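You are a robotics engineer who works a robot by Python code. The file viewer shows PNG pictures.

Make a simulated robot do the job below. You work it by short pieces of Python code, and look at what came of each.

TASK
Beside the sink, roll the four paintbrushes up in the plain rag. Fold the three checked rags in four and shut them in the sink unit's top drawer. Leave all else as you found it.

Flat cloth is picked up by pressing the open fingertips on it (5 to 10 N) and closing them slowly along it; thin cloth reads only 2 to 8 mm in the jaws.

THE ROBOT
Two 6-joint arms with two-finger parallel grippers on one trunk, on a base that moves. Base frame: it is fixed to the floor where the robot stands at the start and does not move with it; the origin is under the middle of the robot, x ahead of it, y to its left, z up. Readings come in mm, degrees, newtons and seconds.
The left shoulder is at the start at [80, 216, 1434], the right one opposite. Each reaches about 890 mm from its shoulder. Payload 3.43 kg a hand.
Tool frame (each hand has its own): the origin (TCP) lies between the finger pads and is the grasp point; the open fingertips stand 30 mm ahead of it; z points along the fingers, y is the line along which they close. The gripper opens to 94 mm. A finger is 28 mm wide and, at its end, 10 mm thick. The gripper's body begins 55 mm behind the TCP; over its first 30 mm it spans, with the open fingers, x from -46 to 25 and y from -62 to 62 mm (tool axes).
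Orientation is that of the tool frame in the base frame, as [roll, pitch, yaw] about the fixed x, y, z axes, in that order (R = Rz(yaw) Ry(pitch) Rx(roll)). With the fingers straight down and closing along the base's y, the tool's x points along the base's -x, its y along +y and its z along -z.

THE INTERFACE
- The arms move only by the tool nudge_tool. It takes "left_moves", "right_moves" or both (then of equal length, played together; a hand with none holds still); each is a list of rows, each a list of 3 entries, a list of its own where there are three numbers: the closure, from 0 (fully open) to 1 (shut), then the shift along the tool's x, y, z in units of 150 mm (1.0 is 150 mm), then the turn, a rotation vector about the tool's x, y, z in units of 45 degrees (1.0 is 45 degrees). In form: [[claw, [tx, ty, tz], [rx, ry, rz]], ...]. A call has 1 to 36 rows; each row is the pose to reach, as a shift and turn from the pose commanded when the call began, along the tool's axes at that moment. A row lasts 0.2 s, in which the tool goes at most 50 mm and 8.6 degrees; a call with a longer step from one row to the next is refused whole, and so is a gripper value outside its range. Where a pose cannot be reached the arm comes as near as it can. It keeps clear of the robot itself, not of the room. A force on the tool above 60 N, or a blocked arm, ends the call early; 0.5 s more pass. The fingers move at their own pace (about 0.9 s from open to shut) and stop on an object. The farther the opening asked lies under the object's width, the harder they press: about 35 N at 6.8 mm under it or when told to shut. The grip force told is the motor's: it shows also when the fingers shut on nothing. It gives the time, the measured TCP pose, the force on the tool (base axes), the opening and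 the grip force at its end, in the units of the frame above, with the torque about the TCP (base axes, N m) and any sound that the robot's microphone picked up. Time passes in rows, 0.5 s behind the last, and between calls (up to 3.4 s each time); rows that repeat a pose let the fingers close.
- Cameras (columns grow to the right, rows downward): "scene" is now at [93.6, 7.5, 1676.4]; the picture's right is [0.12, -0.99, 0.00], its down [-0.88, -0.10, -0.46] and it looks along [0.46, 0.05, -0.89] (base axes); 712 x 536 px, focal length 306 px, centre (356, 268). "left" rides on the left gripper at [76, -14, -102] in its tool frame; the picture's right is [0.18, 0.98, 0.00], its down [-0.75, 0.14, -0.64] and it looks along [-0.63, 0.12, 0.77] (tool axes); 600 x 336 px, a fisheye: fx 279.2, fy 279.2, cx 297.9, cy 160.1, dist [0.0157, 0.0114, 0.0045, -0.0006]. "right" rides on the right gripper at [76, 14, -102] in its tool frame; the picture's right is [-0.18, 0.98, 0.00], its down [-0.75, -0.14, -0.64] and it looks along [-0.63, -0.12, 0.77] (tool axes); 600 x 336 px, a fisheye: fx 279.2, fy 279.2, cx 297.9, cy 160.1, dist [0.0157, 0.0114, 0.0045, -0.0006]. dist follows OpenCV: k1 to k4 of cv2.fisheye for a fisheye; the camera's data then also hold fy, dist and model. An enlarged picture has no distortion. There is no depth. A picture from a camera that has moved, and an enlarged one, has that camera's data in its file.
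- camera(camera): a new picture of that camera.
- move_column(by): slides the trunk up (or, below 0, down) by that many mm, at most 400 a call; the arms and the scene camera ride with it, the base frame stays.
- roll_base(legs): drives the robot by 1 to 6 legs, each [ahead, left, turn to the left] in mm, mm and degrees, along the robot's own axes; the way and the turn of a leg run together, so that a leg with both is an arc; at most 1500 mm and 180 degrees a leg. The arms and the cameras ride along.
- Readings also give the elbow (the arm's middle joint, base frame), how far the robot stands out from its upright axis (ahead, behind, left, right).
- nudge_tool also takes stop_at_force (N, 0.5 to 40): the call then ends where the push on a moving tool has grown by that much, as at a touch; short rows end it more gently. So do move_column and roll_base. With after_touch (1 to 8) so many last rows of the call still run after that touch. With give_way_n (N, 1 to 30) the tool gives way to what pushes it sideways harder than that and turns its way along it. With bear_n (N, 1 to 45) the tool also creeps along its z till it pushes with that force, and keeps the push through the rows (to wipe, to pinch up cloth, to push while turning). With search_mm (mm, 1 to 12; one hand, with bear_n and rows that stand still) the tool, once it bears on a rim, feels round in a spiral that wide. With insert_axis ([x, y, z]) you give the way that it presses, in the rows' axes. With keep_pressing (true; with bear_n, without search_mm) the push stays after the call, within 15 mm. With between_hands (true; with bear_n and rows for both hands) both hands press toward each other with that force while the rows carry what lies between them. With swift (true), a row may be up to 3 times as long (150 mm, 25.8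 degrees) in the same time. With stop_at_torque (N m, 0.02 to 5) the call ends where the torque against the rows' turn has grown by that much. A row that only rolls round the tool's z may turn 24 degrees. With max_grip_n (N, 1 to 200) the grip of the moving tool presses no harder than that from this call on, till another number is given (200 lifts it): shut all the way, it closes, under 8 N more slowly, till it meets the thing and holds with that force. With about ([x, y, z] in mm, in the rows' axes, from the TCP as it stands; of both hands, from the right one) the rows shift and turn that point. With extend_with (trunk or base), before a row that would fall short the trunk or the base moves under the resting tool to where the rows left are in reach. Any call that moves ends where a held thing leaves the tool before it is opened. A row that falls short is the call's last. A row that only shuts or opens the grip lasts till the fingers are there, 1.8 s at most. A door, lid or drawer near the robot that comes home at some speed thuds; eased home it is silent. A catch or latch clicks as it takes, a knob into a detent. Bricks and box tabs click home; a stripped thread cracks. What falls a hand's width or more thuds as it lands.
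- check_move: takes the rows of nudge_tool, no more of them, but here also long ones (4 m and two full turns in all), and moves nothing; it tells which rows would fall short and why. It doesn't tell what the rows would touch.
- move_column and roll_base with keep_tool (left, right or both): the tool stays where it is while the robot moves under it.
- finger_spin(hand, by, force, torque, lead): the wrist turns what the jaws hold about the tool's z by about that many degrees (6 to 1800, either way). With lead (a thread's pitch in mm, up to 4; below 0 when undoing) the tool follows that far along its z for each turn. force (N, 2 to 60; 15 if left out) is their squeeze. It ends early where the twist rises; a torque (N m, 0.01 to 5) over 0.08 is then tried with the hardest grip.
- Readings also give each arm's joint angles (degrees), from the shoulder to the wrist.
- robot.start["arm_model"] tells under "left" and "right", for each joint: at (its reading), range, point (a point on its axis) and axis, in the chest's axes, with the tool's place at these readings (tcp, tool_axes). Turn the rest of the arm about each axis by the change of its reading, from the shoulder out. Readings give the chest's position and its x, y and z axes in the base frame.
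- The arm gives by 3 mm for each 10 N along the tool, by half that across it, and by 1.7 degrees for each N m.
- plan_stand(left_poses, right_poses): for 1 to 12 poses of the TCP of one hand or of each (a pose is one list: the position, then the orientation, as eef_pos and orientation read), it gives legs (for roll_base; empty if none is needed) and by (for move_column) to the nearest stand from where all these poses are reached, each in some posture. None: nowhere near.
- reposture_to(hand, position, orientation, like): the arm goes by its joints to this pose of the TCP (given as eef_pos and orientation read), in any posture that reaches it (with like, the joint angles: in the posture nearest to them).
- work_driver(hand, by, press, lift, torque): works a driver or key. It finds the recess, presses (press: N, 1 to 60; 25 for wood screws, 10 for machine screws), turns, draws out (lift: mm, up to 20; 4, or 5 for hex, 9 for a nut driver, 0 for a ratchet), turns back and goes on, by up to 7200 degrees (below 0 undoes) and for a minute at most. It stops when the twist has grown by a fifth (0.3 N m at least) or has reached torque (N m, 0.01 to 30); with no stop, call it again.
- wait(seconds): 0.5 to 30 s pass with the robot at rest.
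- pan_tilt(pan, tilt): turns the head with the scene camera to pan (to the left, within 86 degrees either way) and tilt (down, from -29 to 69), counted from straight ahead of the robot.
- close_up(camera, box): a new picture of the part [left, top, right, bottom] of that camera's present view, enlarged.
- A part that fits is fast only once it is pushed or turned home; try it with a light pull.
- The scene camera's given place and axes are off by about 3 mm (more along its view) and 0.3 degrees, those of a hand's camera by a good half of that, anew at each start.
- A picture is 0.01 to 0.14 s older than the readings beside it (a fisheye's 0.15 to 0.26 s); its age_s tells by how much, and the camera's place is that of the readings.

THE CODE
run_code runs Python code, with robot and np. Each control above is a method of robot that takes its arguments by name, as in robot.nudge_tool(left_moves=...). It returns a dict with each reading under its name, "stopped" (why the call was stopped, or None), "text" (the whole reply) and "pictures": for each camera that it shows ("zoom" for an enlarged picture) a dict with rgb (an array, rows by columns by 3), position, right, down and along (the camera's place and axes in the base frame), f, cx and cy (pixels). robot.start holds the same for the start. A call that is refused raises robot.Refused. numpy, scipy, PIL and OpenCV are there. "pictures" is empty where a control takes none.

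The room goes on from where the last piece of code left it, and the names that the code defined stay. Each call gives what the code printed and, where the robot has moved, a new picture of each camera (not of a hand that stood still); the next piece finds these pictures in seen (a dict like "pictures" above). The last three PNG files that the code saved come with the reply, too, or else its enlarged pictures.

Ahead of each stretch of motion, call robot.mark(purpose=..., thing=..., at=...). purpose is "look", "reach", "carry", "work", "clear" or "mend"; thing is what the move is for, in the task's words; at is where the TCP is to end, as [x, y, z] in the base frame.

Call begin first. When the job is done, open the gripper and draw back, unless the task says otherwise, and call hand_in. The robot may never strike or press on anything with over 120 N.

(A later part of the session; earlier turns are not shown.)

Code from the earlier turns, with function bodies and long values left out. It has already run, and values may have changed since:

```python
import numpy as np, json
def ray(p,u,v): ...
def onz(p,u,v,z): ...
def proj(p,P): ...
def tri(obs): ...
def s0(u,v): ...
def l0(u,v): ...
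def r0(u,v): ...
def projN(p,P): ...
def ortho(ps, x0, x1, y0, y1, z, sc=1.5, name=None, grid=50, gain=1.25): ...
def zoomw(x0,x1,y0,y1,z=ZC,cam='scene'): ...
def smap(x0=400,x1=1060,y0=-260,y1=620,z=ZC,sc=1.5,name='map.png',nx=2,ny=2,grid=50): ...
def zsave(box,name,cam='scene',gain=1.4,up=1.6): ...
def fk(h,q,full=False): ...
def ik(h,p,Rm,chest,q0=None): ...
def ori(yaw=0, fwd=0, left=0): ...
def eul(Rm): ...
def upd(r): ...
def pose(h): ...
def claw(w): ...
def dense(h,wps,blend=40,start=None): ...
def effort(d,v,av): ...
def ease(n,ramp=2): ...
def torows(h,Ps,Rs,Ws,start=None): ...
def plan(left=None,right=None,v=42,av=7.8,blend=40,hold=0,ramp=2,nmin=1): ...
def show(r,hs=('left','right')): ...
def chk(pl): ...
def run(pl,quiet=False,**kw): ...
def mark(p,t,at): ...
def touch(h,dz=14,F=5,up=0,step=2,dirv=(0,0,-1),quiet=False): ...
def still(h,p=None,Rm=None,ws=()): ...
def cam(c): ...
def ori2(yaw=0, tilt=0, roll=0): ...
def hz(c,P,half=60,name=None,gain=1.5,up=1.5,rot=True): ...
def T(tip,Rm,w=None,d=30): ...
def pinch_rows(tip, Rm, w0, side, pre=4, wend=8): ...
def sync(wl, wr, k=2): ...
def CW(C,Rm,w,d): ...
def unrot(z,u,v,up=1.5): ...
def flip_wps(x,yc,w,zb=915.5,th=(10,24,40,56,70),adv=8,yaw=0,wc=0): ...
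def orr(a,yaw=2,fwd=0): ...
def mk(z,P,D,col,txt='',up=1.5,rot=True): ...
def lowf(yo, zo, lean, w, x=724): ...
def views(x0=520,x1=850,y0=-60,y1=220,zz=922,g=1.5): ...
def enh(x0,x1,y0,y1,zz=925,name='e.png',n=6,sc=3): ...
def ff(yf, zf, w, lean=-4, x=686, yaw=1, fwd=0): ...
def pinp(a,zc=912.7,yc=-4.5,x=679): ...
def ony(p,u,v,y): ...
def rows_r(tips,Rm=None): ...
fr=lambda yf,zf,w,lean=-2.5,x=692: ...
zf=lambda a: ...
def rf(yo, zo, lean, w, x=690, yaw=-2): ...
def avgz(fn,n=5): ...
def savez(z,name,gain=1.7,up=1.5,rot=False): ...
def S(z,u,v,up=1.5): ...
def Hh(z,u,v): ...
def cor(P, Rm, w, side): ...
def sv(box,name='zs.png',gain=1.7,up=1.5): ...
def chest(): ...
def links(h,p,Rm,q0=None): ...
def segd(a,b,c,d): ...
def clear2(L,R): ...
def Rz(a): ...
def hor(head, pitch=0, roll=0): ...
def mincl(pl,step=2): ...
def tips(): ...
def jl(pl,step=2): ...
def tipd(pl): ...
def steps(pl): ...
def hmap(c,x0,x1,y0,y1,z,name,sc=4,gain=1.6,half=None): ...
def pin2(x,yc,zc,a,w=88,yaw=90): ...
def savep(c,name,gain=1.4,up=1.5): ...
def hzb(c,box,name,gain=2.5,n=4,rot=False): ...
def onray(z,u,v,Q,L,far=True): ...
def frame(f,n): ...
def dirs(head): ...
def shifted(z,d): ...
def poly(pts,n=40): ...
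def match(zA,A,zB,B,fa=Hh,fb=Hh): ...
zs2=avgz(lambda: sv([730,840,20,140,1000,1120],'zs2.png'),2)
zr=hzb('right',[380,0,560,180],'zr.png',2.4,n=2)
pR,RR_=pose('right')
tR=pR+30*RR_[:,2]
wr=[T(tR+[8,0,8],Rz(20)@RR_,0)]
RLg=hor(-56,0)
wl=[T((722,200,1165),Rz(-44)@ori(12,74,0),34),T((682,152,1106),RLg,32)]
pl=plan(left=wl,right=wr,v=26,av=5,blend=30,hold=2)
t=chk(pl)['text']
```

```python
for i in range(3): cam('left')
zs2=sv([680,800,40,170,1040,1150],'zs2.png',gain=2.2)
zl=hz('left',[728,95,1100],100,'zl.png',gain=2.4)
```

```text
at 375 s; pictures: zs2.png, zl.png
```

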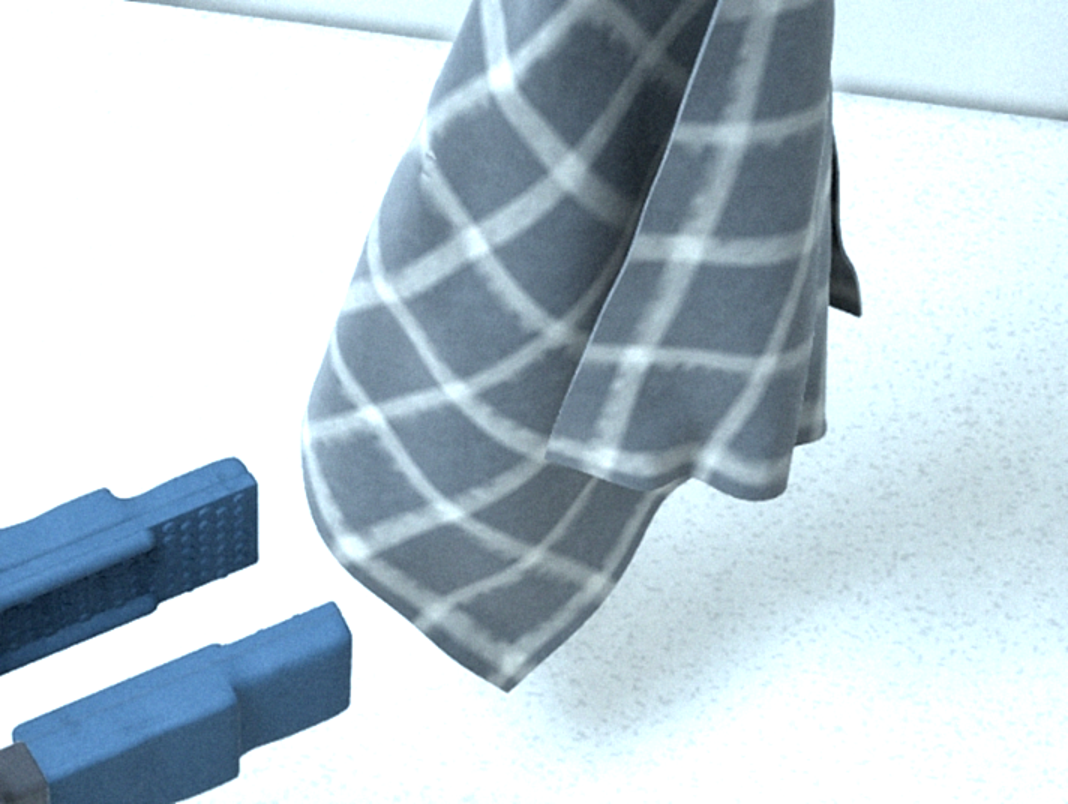

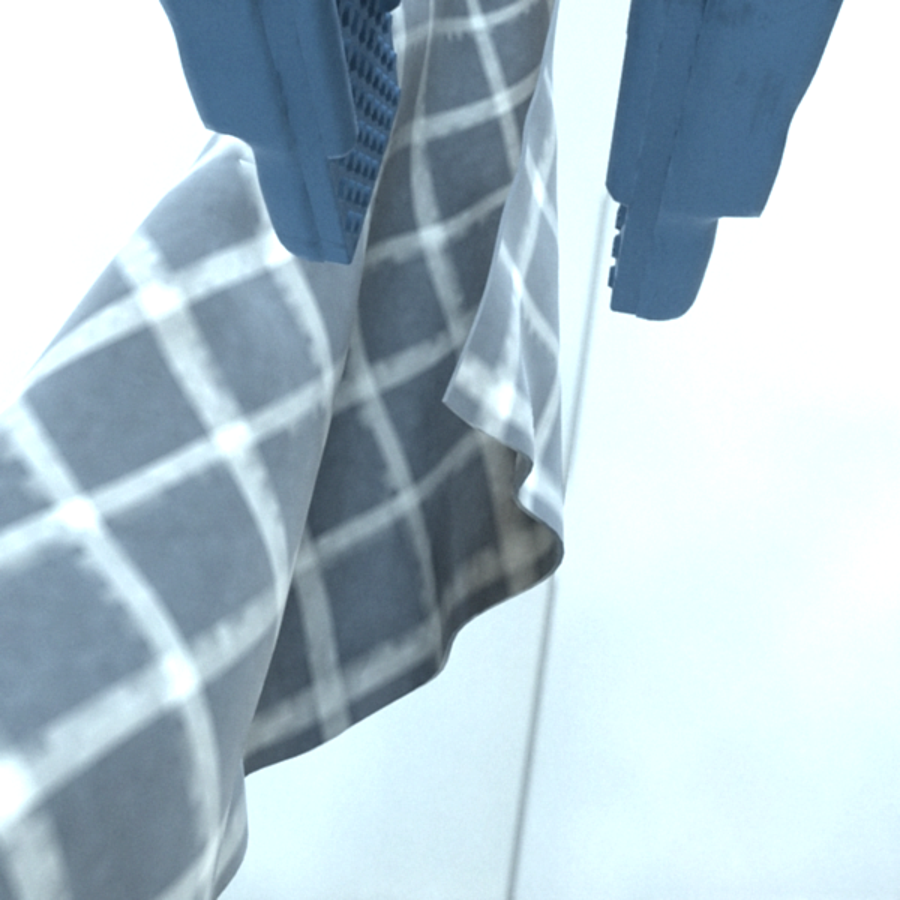

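```python
pL,RL=pose('left'); tL=pL+30*RL[:,2]
for nm,a,b in [('P2',(546,457),(443,401)),('B1',(608,460),(503,398)),('A1',(635,355),(518,292)),('Aedge',(588,350),(500,242)),('B2',(712,468),(527,492)),('bot',(650,490),(530,455)),('Z1',(686,247),(538,185)),('m1',(457,388),(232,438)),('m2',(372,413),(78,517)),('m3',(450,512),(178,678)),('m4',(378,288),(160,300)),('m5',(475,245),(283,245)),('m6',(555,333),(332,382))]:
    X,e=tri([S(zs2,*a),Hh(zl,*b)]); print(nm,X.round(0),e,'tool',np.round(RL.T@(X-tL)))
```

```text
P2 [ 726.  101. 1099.] [0.0, 0.0] tool [ 8.  8. 66.]
B1 [ 722.   88. 1105.] [0.3, 0.3] tool [ 2. -2. 75.]
A1 [ 728.   84. 1130.] [1.3, 1.3] tool [-24.   0.  82.]
Aedge [ 725.   95. 1135.] [0.1, 0.1] tool [-28.   4.  71.]
B2 [ 730.   65. 1095.] [0.1, 0.1] tool [11. -9. 99.]
bot [ 721.   78. 1097.] [0.3, 0.3] tool [ 9. -9. 83.]
Z1 [ 732.   78. 1161.] [0.2, 0.2] tool [-54.  -0.  89.]
m1 [ 755.  123. 1085.] [0.4, 0.4] tool [21. 44. 64.]
m2 [ 761.  142. 1066.] [0.7, 0.7] tool [41. 61. 52.]
m3 [ 749.  122. 1048.] [0.2, 0.2] tool [58. 39. 62.]
m4 [ 765.  142. 1104.] [1.1, 1.1] tool [ 2. 63. 54.]
m5 [ 760.  121. 1125.] [0.4, 0.4] tool [-19.  48.  69.]
m6 [ 756.  102. 1105.] [0.6, 0.6] tool [ 2. 33. 83.]
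at 375 s; pictures: none, as the robot has not moved
```

```python
RLg=hor(-73,0)
Gt=np.array([726,78.5,1112.])
wl=[T(Gt-42*RLg[:,2],hor(-70,0),30),T(Gt,RLg,30)]
pl=plan(left=wl,v=18,av=5,blend=12)
P,RR,W=pl['left']
for w in [22,14,6,0,0]: P.append(P[-1]); RR.append(RR[-1]); W.append(float(w))
t=chk(pl)['text']; print(len(P),t); print(mincl(pl)[0])
for X in ([726,101,1099],[725,95,1135],[722,88,1105],[728,84,1130],[721,78,1097],[756,102,1105],[755,123,1085],[765,142,1104]): print(np.round(RLg.T@(np.array(X)-Gt)))
if 'every row' in t:
    mark('reach','checked rag (grey), second corner',wl[-1][0])
    r=run(pl,max_grip_n=25)
    zl=hz('left',Gt,90,'zl.png',gain=2.4)
    zs2=sv([680,800,40,170,1040,1150],'zs2.png',gain=2.2)
```

```text
12 every row is in reach
[191, 173, 160, 156, 156, 156, 156]
[ 13.   7. -22.]
[-23.   4. -16.]
[  7.  -1. -10.]
[-18.   4.  -5.]
[15. -5. -1.]
[  7.  36. -14.]
[ 27.  41. -34.]
[  8.  56. -49.]
 left: p=[ 717.   106.9 1111.9] z_axis=[ 29. -96.   0.] y_axis=[96. 29. -0.] F=[-1.5, -1.1, -0.2] w=2.0 g=20.7 q=[ -2.  12.   0.  90.  86. -72. -78.]
  > left joints allow a turn about the tool's z of: [90.0, -250.0]
at 380 s; pictures: scene, left, zl.png, zs2.png
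```

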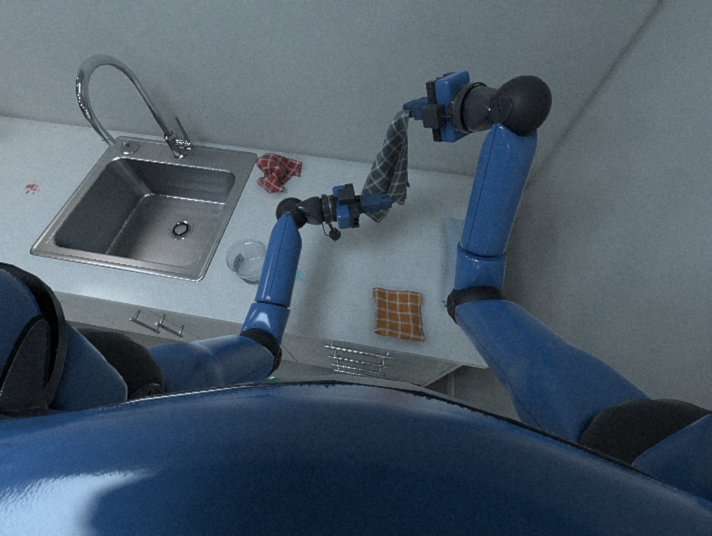

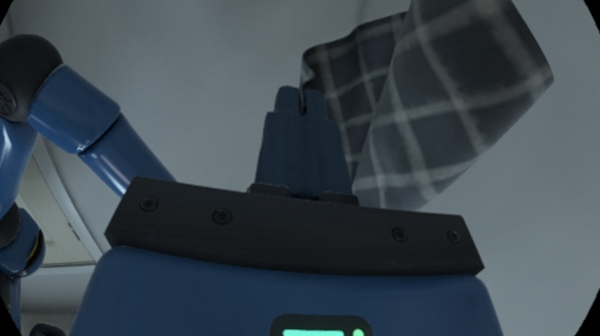

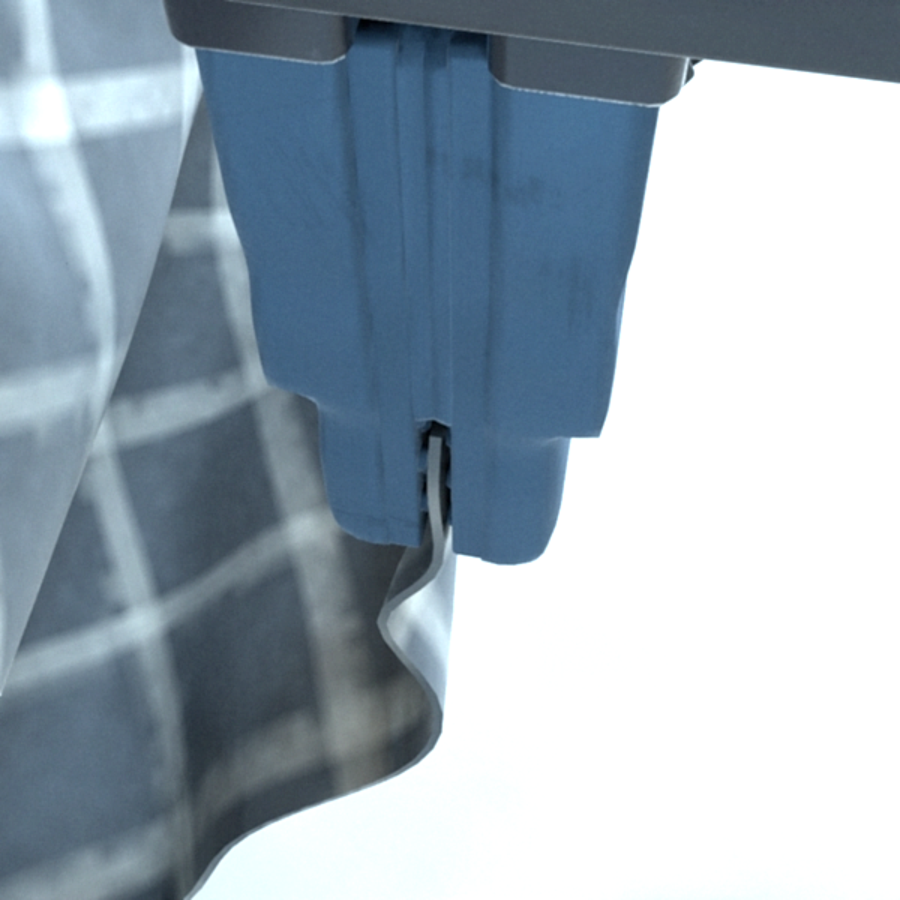

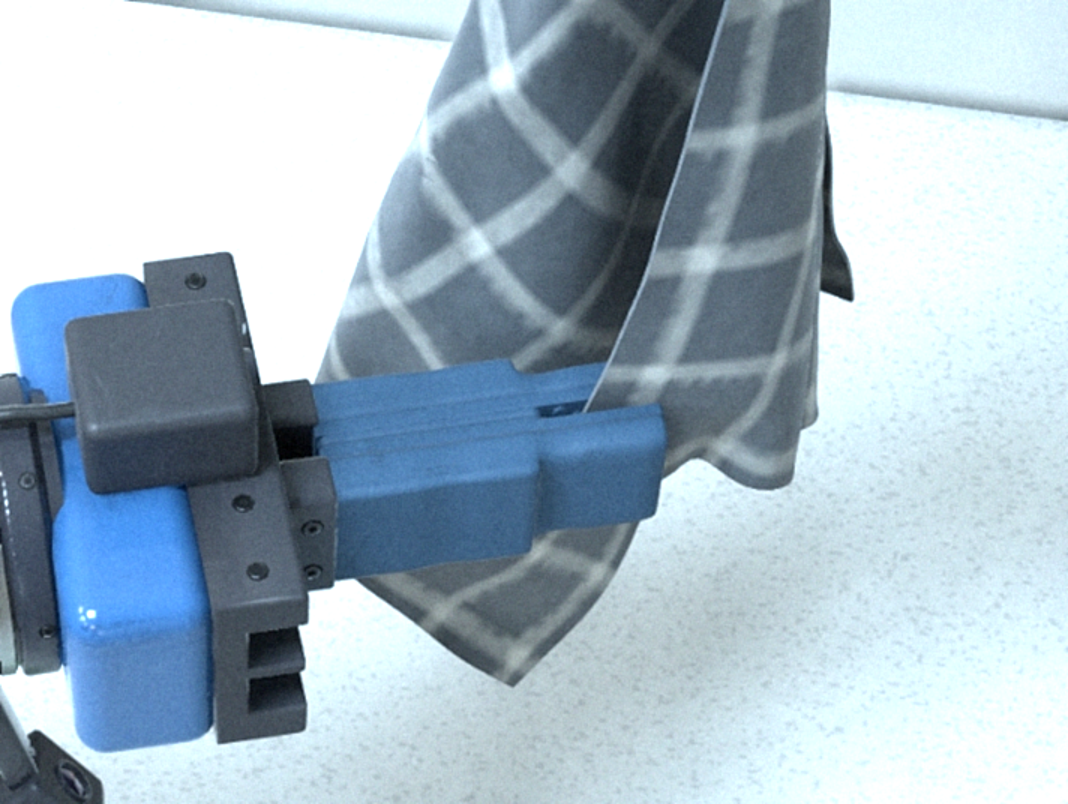

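```python
tl,tr=tips()
wl=[T((722,130,1135),ori(-78,22,-62),0),T((722,195,1175),ori(-88,32,-40),0),T((725,222,1200),ori(-90,42,-26),0)]
wr=[T((775,55,1278),Rz(32)@ori(90,57,0),0),T((742,32,1240),ori(90,48,20),0),T((725,17,1203),ori(90,46,14),0)]
pl=plan(left=wl,right=wr,v=24,av=5.5,blend=25,hold=2)
t=chk(pl)['text']; print(len(pl['left'][0]),t); steps(pl); jl(pl); print(mincl(pl)[0]); print(tipd(pl))
```

```text
18 every row is in reach
left max step 12.9 deg 5.2
right max step 17.3 deg 4.0
left [(91, 83, -72, -75, 0), (100, 72, -76, -63, 0), (107, 60, -82, -53, 0), (113, 51, -89, -49, 0), (118, 44, -94, -51, 0), (123, 37, -99, -55, 0), (127, 28, -102, -60, 0), (131, 19, -103, -64, 0), (131, 17, -103, -65, 0), (131, 17, -103, -65, 0)]
right [(118, 28, -96, -105, 0), (123, 20, -98, -100, 0), (125, 15, -98, -93, 0), (127, 11, -99, -86, 0), (128, 7, -100, -78, 0), (129, 4, -101, -71, 0), (130, 0, -103, -64, 0), (131, -1, -103, -68, 0), (131, -2, -103, -69, 0), (131, -2, -103, -69, 0)]
[151, 130, 120, 116, 118, 127, 139, 153, 154, 154]
[195. 185. 174. 167. 164. 162. 160. 160. 162. 166. 171. 177. 183. 191.
 200. 205. 205. 205.]
at 381 s; pictures: scene
```

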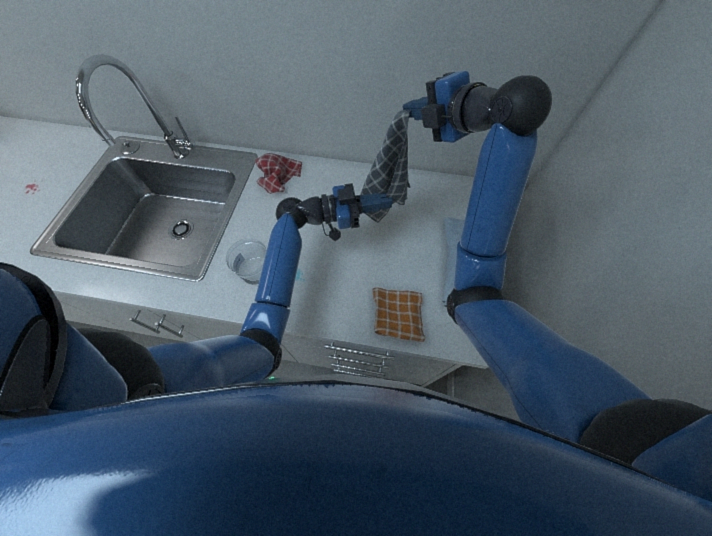

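```python
wl=[T((735,130,1135),ori(-78,20,-62),0),T((760,195,1175),ori(-88,28,-38),0),T((778,224,1195),ori(-90,36,-22),0)]
wr=[T((792,55,1278),Rz(30)@ori(90,56,0),0),T((784,32,1240),ori(90,45,16),0),T((778,17,1198),ori(90,39,8),0)]
pl=plan(left=wl,right=wr,v=24,av=5.5,blend=25,hold=2)
t=chk(pl)['text']; print(len(pl['left'][0]),t); jl(pl); print(mincl(pl)[0]); print(tipd(pl))
if 'every row' in t:
    mark('work','checked rag (grey): spread it',wl[-1][0])
    r=run(pl)
    zs=sv([740,830,-30,270,940,1230],'zs.png',gain=2.0)
```

```text
18 every row is in reach
left [(91, 83, -72, -75, 0), (98, 72, -76, -63, 0), (104, 61, -84, -53, 0), (108, 52, -91, -50, 0), (111, 44, -97, -53, 0), (114, 37, -102, -58, 0), (116, 27, -105, -63, 0), (117, 18, -106, -68, 0), (118, 16, -106, -69, 0), (118, 16, -106, -69, 0)]
right [(117, 28, -95, -105, 0), (120, 20, -97, -100, 0), (121, 13, -98, -95, 0), (121, 9, -99, -88, 0), (121, 6, -100, -81, 0), (121, 2, -102, -73, 0), (120, 0, -104, -69, 0), (117, -2, -106, -73, 0), (117, -3, -106, -74, 0), (117, -3, -106, -74, 0)]
[152, 135, 124, 119, 120, 128, 140, 147, 148, 148]
[196. 188. 179. 172. 168. 165. 163. 162. 164. 167. 172. 178. 184. 193.
 202. 207. 207. 207.]
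 left: p=[ 760.2  233.1 1217.5] z_axis=[ 59. -30. -75.] y_axis=[81. 22. 54.] F=[1.7, -0.9, 0.1] w=2.0 g=21.1 q=[  -3.   28.    0.  118.   16. -106.  -69.]
 right: p=[ 759.5   14.  1221.2] z_axis=[ 63.  11. -77.] y_axis=[-77.   9. -63.] F=[-0.6, -1.8, 0.6] w=2.0 g=20.1 q=[ -15.   29.    0.  118.   -4. -107.  -74.]
  > left joints allow a turn about the tool's z of: [100.0, -240.0]
  > right joints allow a turn about the tool's z of: [240.0, -90.0]
at 384 s; pictures: scene, right, left, zs.png
```

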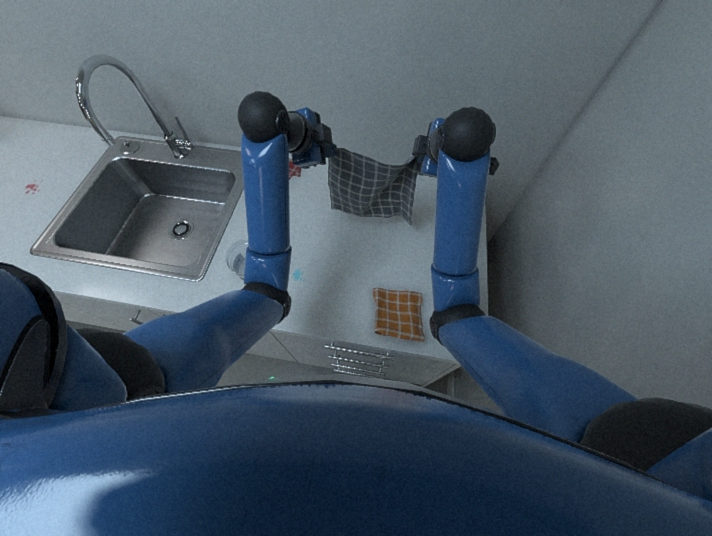

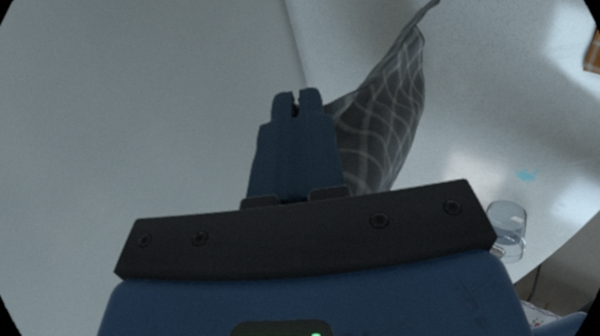

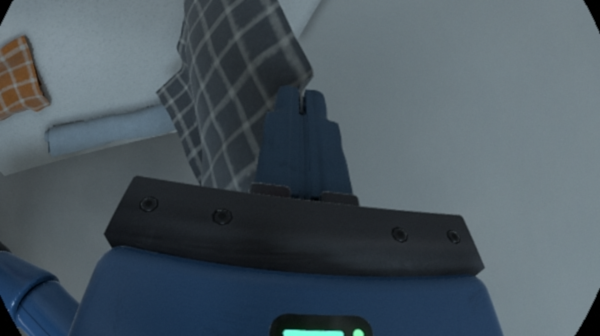

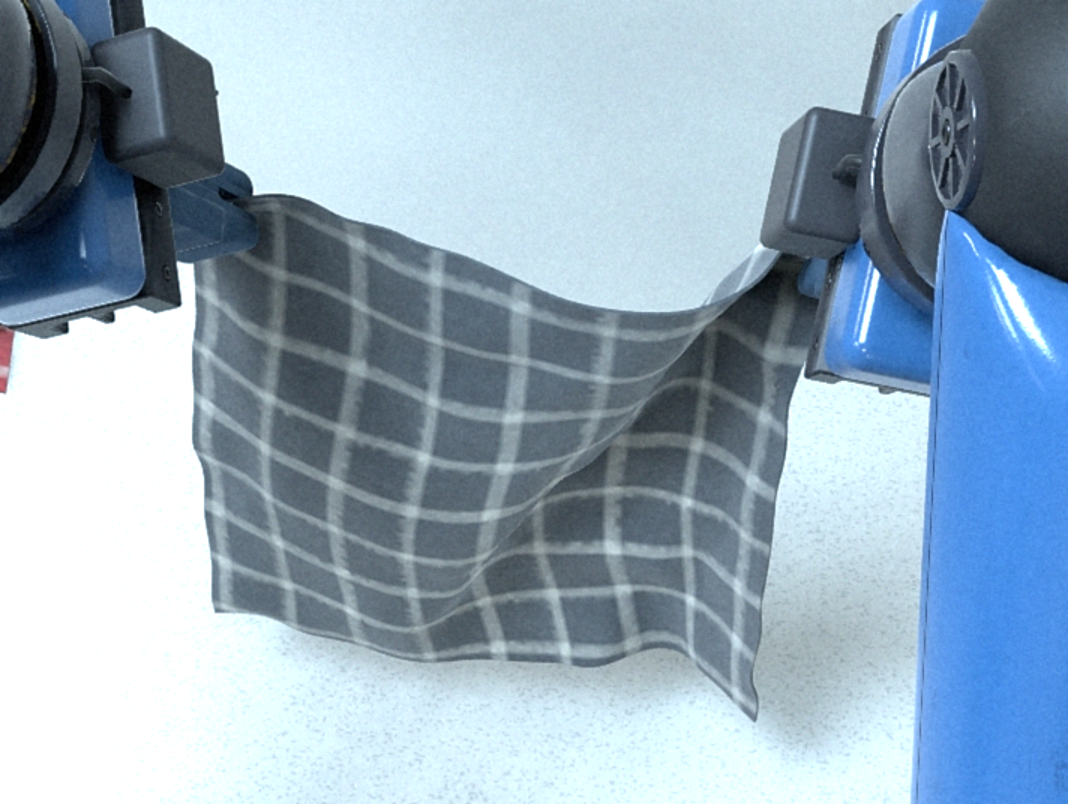

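```python
wl=[T((768,234,1168),ori(-90,33,-18),0)]
wr=[T((768,7,1180),ori(90,41,0),0)]
pl=plan(left=wl,right=wr,v=10,av=3,blend=25,hold=1)
t=chk(pl)['text']; print(len(pl['left'][0]),t); jl(pl); print(tipd(pl))
if 'every row' in t:
    mark('work','checked rag (grey): spread it',wl[-1][0])
    r=run(pl)
```

```text
6 every row is in reach
left [(118, 16, -106, -69, 0), (117, 15, -107, -71, 0), (117, 14, -107, -73, 0), (117, 14, -107, -73, 0)]
right [(117, -4, -106, -74, 0), (118, -9, -105, -77, 0), (119, -11, -104, -79, 0), (119, -11, -104, -79, 0)]
[209. 214. 220. 225. 227. 227.]
 left: p=[ 751.9  241.7 1192.2] z_axis=[ 55. -26. -80.] y_axis=[84. 16. 52.] F=[-1.7, -0.9, 1.1] w=2.0 g=20.7 q=[  -3.   26.    0.  118.   14. -108.  -74.]
 right: p=[ 748.3    6.6 1202.8] z_axis=[ 65.  -0. -76.] y_axis=[-76.  -0. -65.] F=[0.8, -0.9, -0.7] w=2.0 g=20.8 q=[ -18.   25.    0.  119.  -12. -105.  -80.]
  > left joints allow a turn about the tool's z of: [90.0, -240.0]
  > right joints allow a turn about the tool's z of: [250.0, -90.0]
at 387 s; pictures: scene, right, left
```

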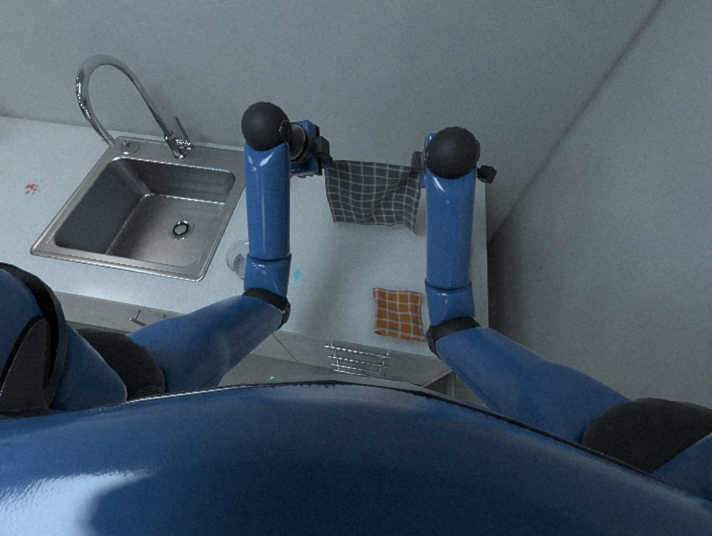

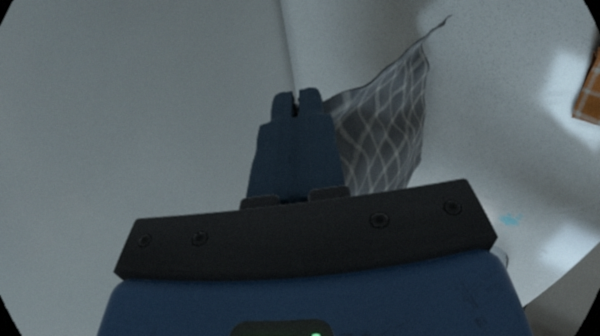

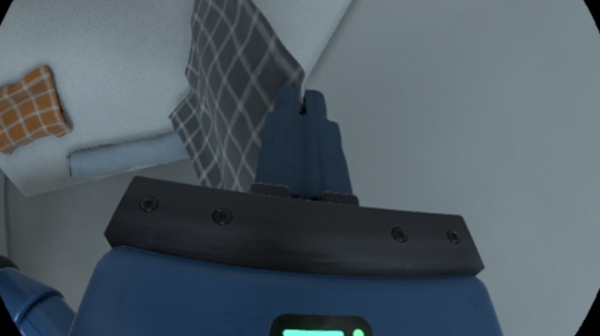

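```python
zs=sv([730,820,-30,270,920,1200],'zs.png',gain=2.0)
zr=hzb('right',[300,0,520,220],'zr.png',2.4,n=1)
zl=hzb('left',[110,0,330,220],'zl.png',2.4,n=1)
```

```text
at 388 s; pictures: zs.png, zr.png, zl.png
```

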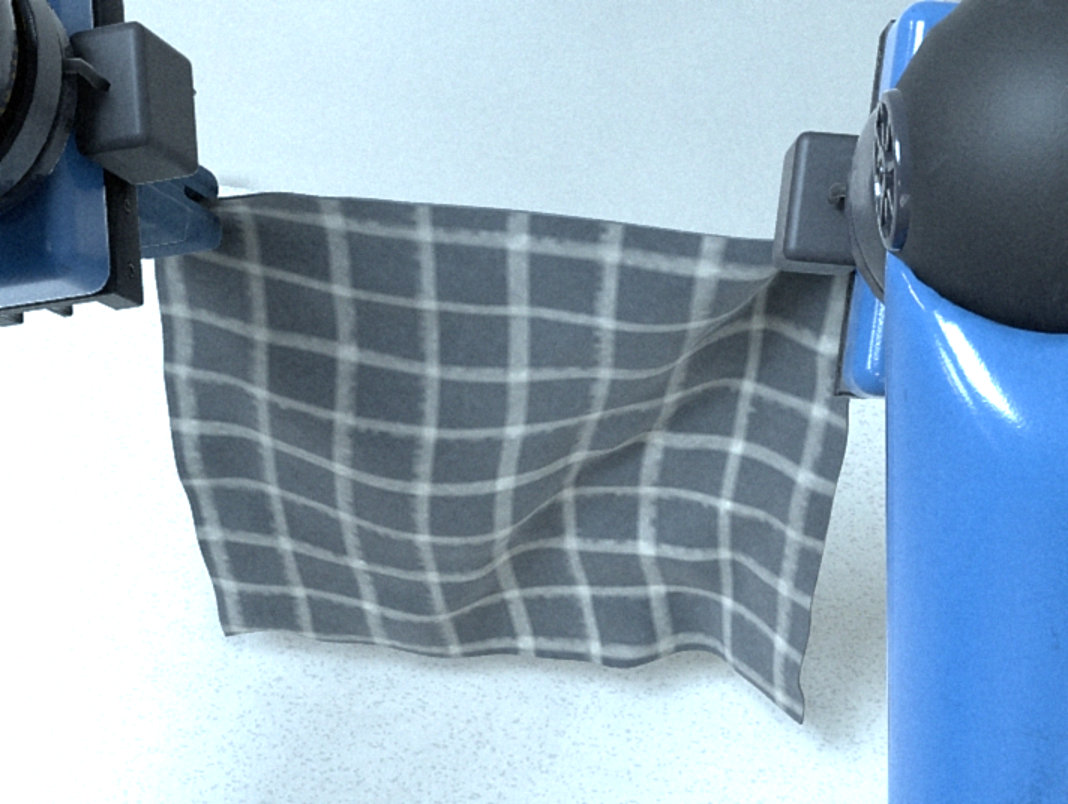

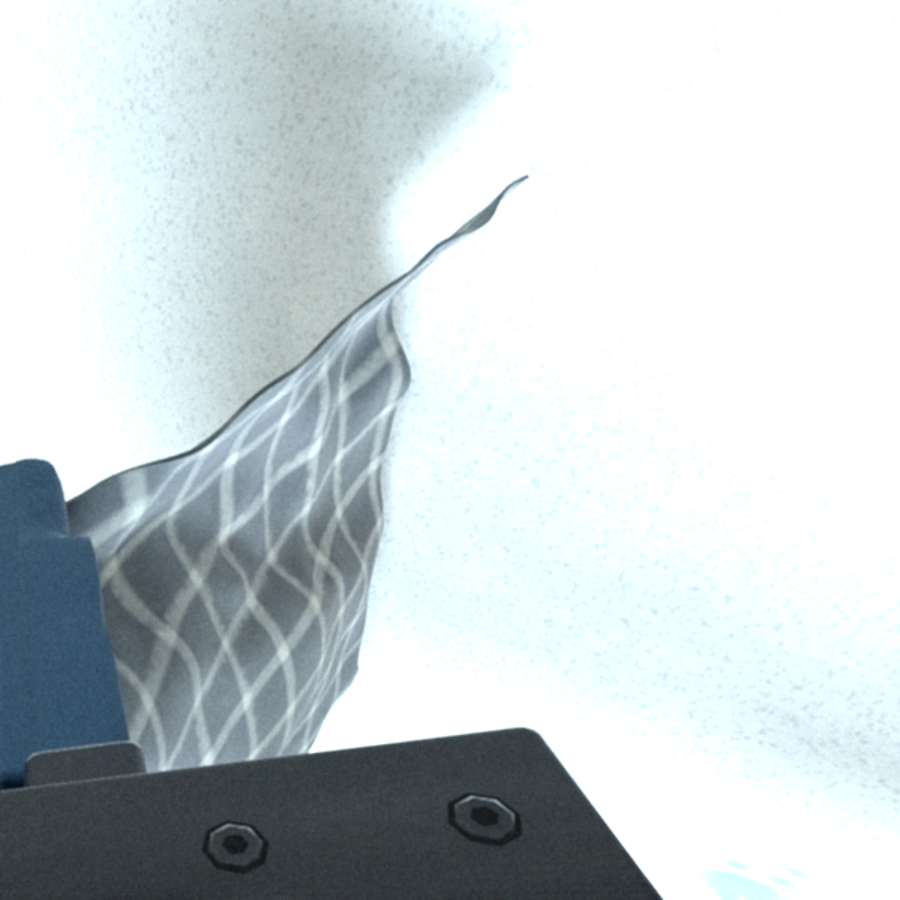

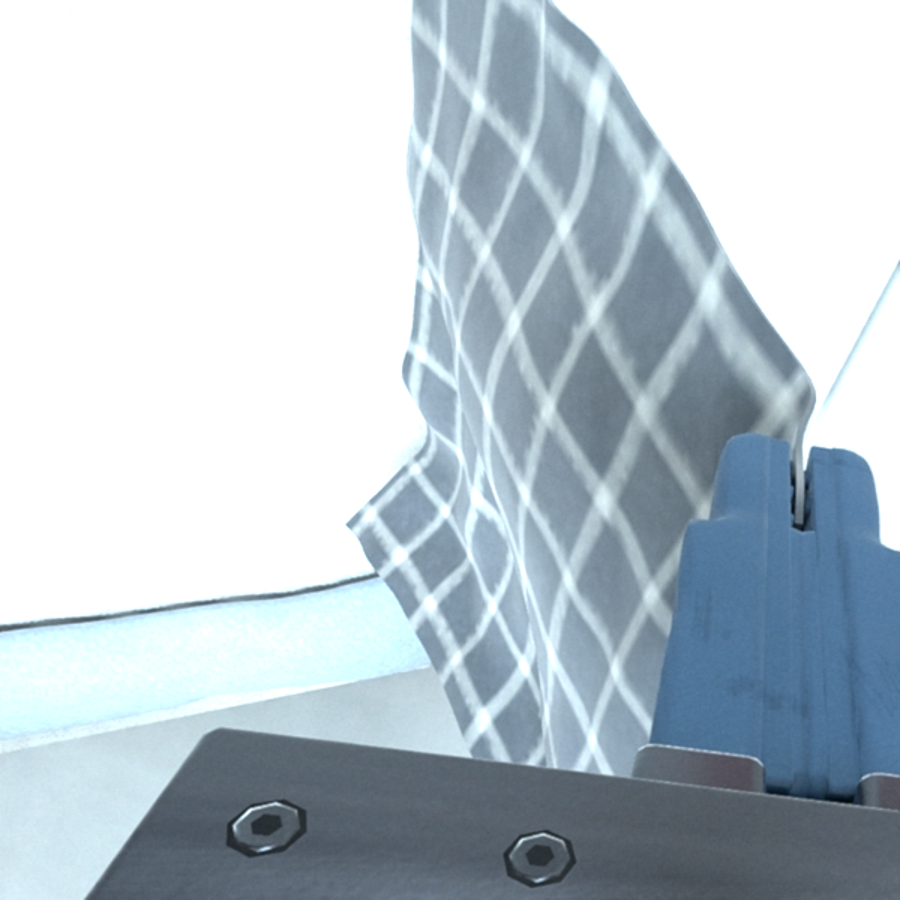

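```python
for nm,obs in [('BR',[S(zs,803,722),S(zr,527,177),S(zl,346,524)]),('BL',[S(zs,225,634),S(zr,357,672)]),('b7',[S(zs,728,660),S(zl,413,465)]),('b5',[S(zs,595,655),S(zl,417,352)]),('b4',[S(zs,525,645),S(zl,426,278)]),('L1',[S(zs,175,315),S(zl,710,295)]),('L2',[S(zs,178,372),S(zl,652,188)]),('L3',[S(zs,186,428),S(zl,598,88)]),('t',[S(zs,342,345),S(zl,605,497)])]:
    X,e=tri(obs); print(nm,X.round(0),e)
print(tips())
```

```text
BR [740.  -1. 959.] [1.3, 1.7, 0.5]
BL [776. 235. 931.] [0.6, 0.6]
b7 [770.  30. 957.] [0.5, 0.5]
b5 [774.  82. 946.] [0.8, 0.8]
b4 [779. 111. 941.] [0.2, 0.2]
L1 [ 775.  240. 1117.] [1.5, 1.5]
L2 [ 776.  242. 1087.] [0.9, 0.9]
L3 [ 779.  243. 1053.] [0.0, 0.0]
t [ 767.  182. 1116.] [0.5, 0.5]
[array([ 768.3,  233.9, 1168.3]), array([ 767.9,    6.5, 1180.1])]
at 388 s; pictures: none, as the robot has not moved
```

```python
path=[(700,1172,38,-18,42,3),(640,1165,42,-18,44,4),(630,1150,41,-18,43,4),(655,1130,38,-17,40,2),(708,1097,30,-15,33,-3),(762,1058,20,-13,24,-8),(812,1020,12,-12,16,-12)]
wl=[T((x,234,z),ori(-90,fl,ll),0) for x,z,fl,ll,fr,lr in path]
wr=[T((x+4,7,z+1),ori(90,fr,lr),0) for x,z,fl,ll,fr,lr in path]
pl=plan(left=wl,right=wr,v=20,av=5,blend=15,hold=1)
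t=chk(pl)['text']; print(len(pl['left'][0]),t); jl(pl); print(mincl(pl)[0]); print(tipd(pl))
print([tuple(np.round((a+30*A[:,2]-b-30*B[:,2])[[0,2]]).astype(int)) for a,A,b,B in zip(*pl['left'][:2],*pl['right'][:2])])
```

```text
22 every row is in reach
left [(119, 13, -107, -73, 0), (127, 13, -108, -72, 0), (136, 11, -108, -71, 0), (143, 10, -106, -70, 0), (143, 9, -103, -71, 0), (134, 10, -103, -73, 0), (125, 10, -104, -75, 0), (114, 11, -105, -77, 0), (102, 11, -104, -78, 0), (89, 11, -102, -80, 0), (80, 11, -100, -81, 0), (80, 11, -100, -81, 0)]
right [(120, -12, -104, -79, 0), (127, -11, -106, -77, 0), (134, -12, -107, -75, 0), (141, -13, -106, -74, 0), (139, -13, -105, -73, 0), (130, -13, -104, -75, 0), (121, -13, -104, -77, 0), (110, -14, -104, -78, 0), (98, -15, -103, -78, 0), (85, -15, -101, -78, 0), (76, -16, -99, -77, 0), (76, -16, -99, -77, 0)]
[154, 155, 155, 155, 154, 150, 145, 139, 133, 127, 123, 123]
[228. 227. 227. 227. 227. 227. 227. 227. 227. 227. 227. 227. 227. 227.
 227. 227. 227. 227. 227. 227. 227. 227.]
[(np.int64(0), np.int64(-11)), (np.int64(0), np.int64(-8)), (np.int64(0), np.int64(-5)), (np.int64(0), np.int64(-2)), (np.int64(0), np.int64(-1)), (np.int64(0), np.int64(-1)), (np.int64(0), np.int64(-1)), (np.int64(-2), np.int64(3)), (np.int64(-7), np.int64(1)), (np.int64(-7), np.int64(1)), (np.int64(-6), np.int64(1)), (np.int64(-6), np.int64(0)), (np.int64(-6), np.int64(0)), (np.int64(-6), np.int64(0)), (np.int64(-5), np.int64(0)), (np.int64(-5), np.int64(0)), (np.int64(-5), np.int64(0)), (np.int64(-5), np.int64(-1)), (np.int64(-4), np.int64(-1)), (np.int64(-4), np.int64(-1)), (np.int64(-4), np.int64(-1)), (np.int64(-4), np.int64(-1))]
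at 388 s; pictures: scene
```

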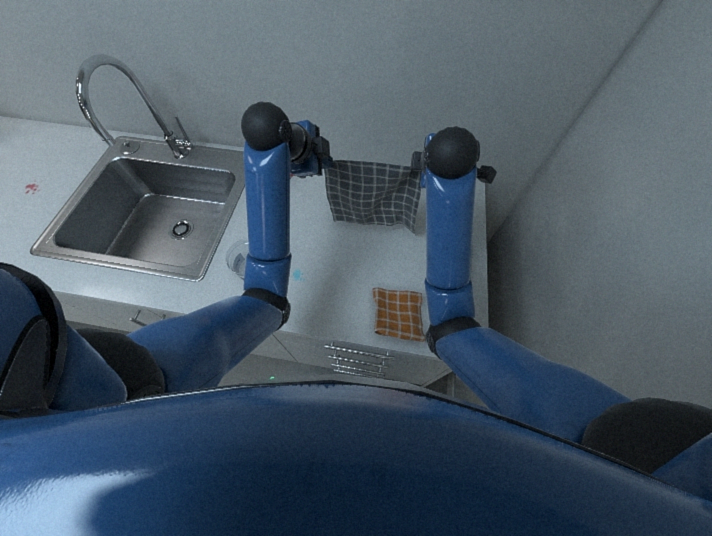

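```python
mark('work','checked rag (grey): lay its lower half',wl[-1][0])
r=run(pl)
zs=sv([620,830,-40,280,910,1040],'zs.png',gain=1.8)
z=zoomw(610,850,-40,290,912); ortho([z],590,860,-50,300,912,sc=3,name='o.png',grid=50,gain=1.6)
```

```text
left: p=[ 804.5  240.9 1049.1] z_axis=[ 21. -20. -96.] y_axis=[98.  5. 20.] F=[0.1, -0.9, -0.6] w=2.0 g=20.3 q=[  -4.   33.    0.   81.   11. -101.  -82.]
 right: p=[ 807.5   13.5 1049.7] z_axis=[ 28. -19. -94.] y_axis=[-96.  -6. -27.] F=[-0.9, -0.5, -1.3] w=2.0 g=20.6 q=[-18.  35.   0.  77. -16. -99. -78.]
  > left joints allow a turn about the tool's z of: [90.0, -250.0]
  > right joints allow a turn about the tool's z of: [250.0, -90.0]
at 393 s; pictures: scene, right, left, zs.png, o.png
```

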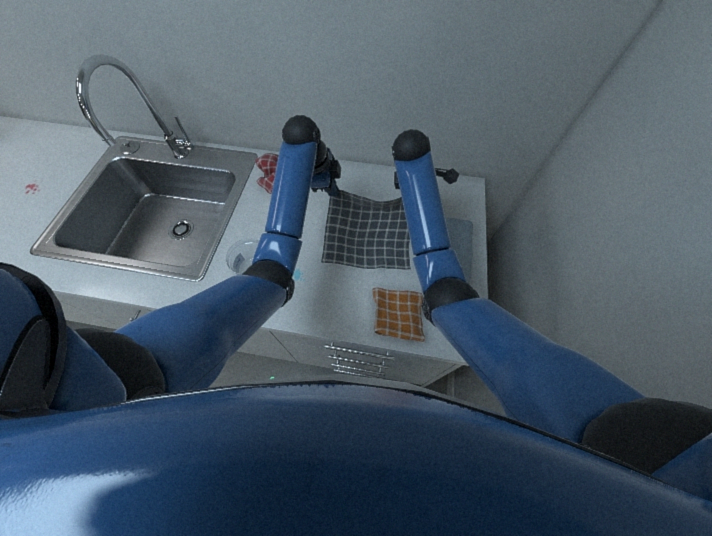

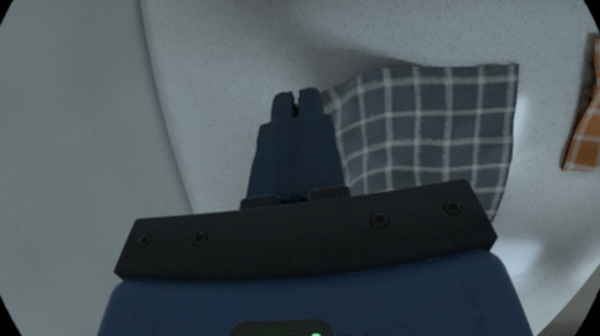

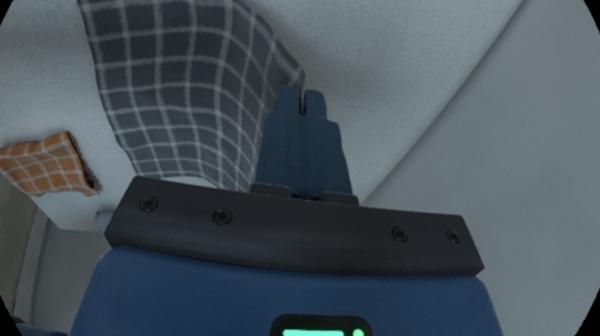

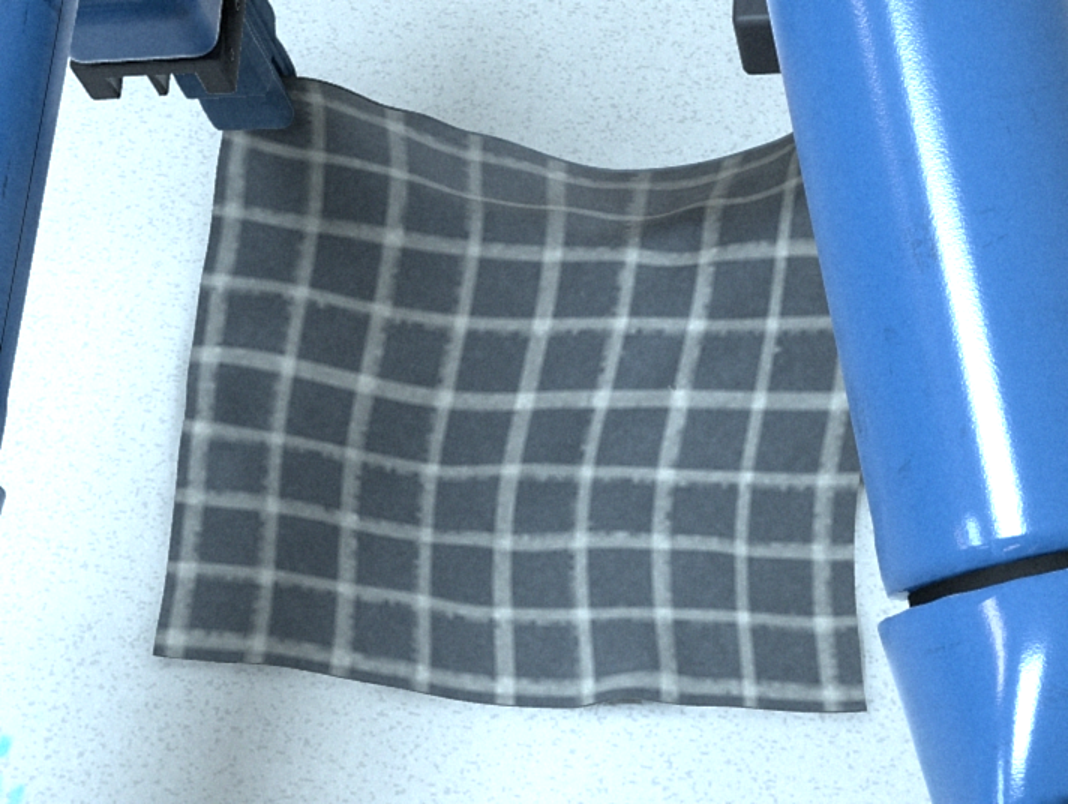

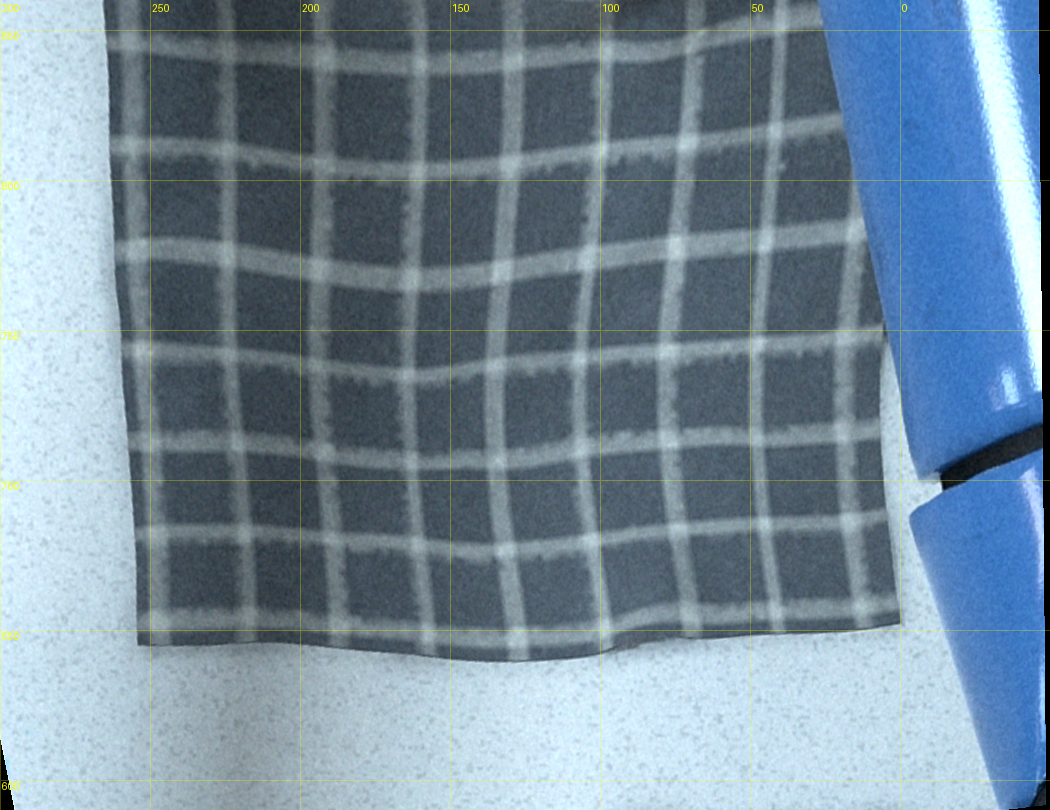

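```python
pathL=[(770,234,1014,17,-12),(728,235,997,24,-11),(692,236,968,31,-10),(673,237,940,35,-10),(669,237,926,35,-10)]
pathR=[(770,6,1022,20,-13),(724,4,1004,26,-16),(686,2,972,32,-20),(665,1,940,35,-22),(660,1,926,35,-22)]
wl=[T((x,y,z),ori(-90,f,l),0) for x,y,z,f,l in pathL]
wr=[T((x,y,z),ori(90,f,l),0) for x,y,z,f,l in pathR]
pl=plan(left=wl,right=wr,v=16,av=5,blend=15,hold=1)
t=chk(pl)['text']; print(len(pl['left'][0]),t); jl(pl); print(mincl(pl)[0]); print(tipd(pl))
if 'every row' in t:
    mark('work','checked rag (grey): first fold',wl[-1][0])
    r=run(pl)
    z=zoomw(600,830,-40,290,914); ortho([z],590,830,-50,300,914,sc=3,name='o.png',grid=50,gain=1.6)
    zr=hzb('right',[230,0,470,240],'zr.png',2.2,n=1)
    zl=hzb('left',[130,0,370,240],'zl.png',2.2,n=1)
```

```text
16 every row is in reach
left [(82, 10, -101, -81, 0), (91, 10, -100, -80, 0), (99, 9, -98, -80, 0), (106, 7, -94, -80, 0), (110, 6, -88, -79, 0), (113, 4, -80, -79, 0), (113, 3, -72, -78, 0), (112, 3, -68, -78, 0), (112, 3, -68, -78, 0)]
right [(78, -16, -99, -78, 0), (87, -18, -101, -78, 0), (95, -20, -100, -77, 0), (101, -23, -97, -76, 0), (104, -27, -93, -74, 0), (105, -31, -88, -71, 0), (104, -34, -84, -68, 0), (103, -35, -81, -65, 0), (103, -35, -81, -65, 0)]
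[123, 123, 118, 112, 105, 98, 95, 95, 95]
[227. 228. 228. 228. 229. 230. 231. 232. 233. 234. 234. 235. 236. 236.
 236. 236.]
 left: p=[652.5 241.6 949.6] z_axis=[ 57. -14. -81.] y_axis=[82.  9. 56.] F=[0.1, -2.5, 0.5] w=2.0 g=20.9 q=[ -8.  -7.   0. 112.   4. -69. -79.]
 right: p=[643.6  10.4 948.1] z_axis=[ 57. -31. -76.] y_axis=[-82. -21. -53.] F=[0.4, -1.9, 0.7] w=2.0 g=20.6 q=[-33.  -0.   0. 103. -35. -82. -66.]
  > left joints allow a turn about the tool's z of: [90.0, -250.0]
  > right joints allow a turn about the tool's z of: [230.0, -100.0]
at 397 s; pictures: scene, right, left, o.png, zr.png, zl.png
```

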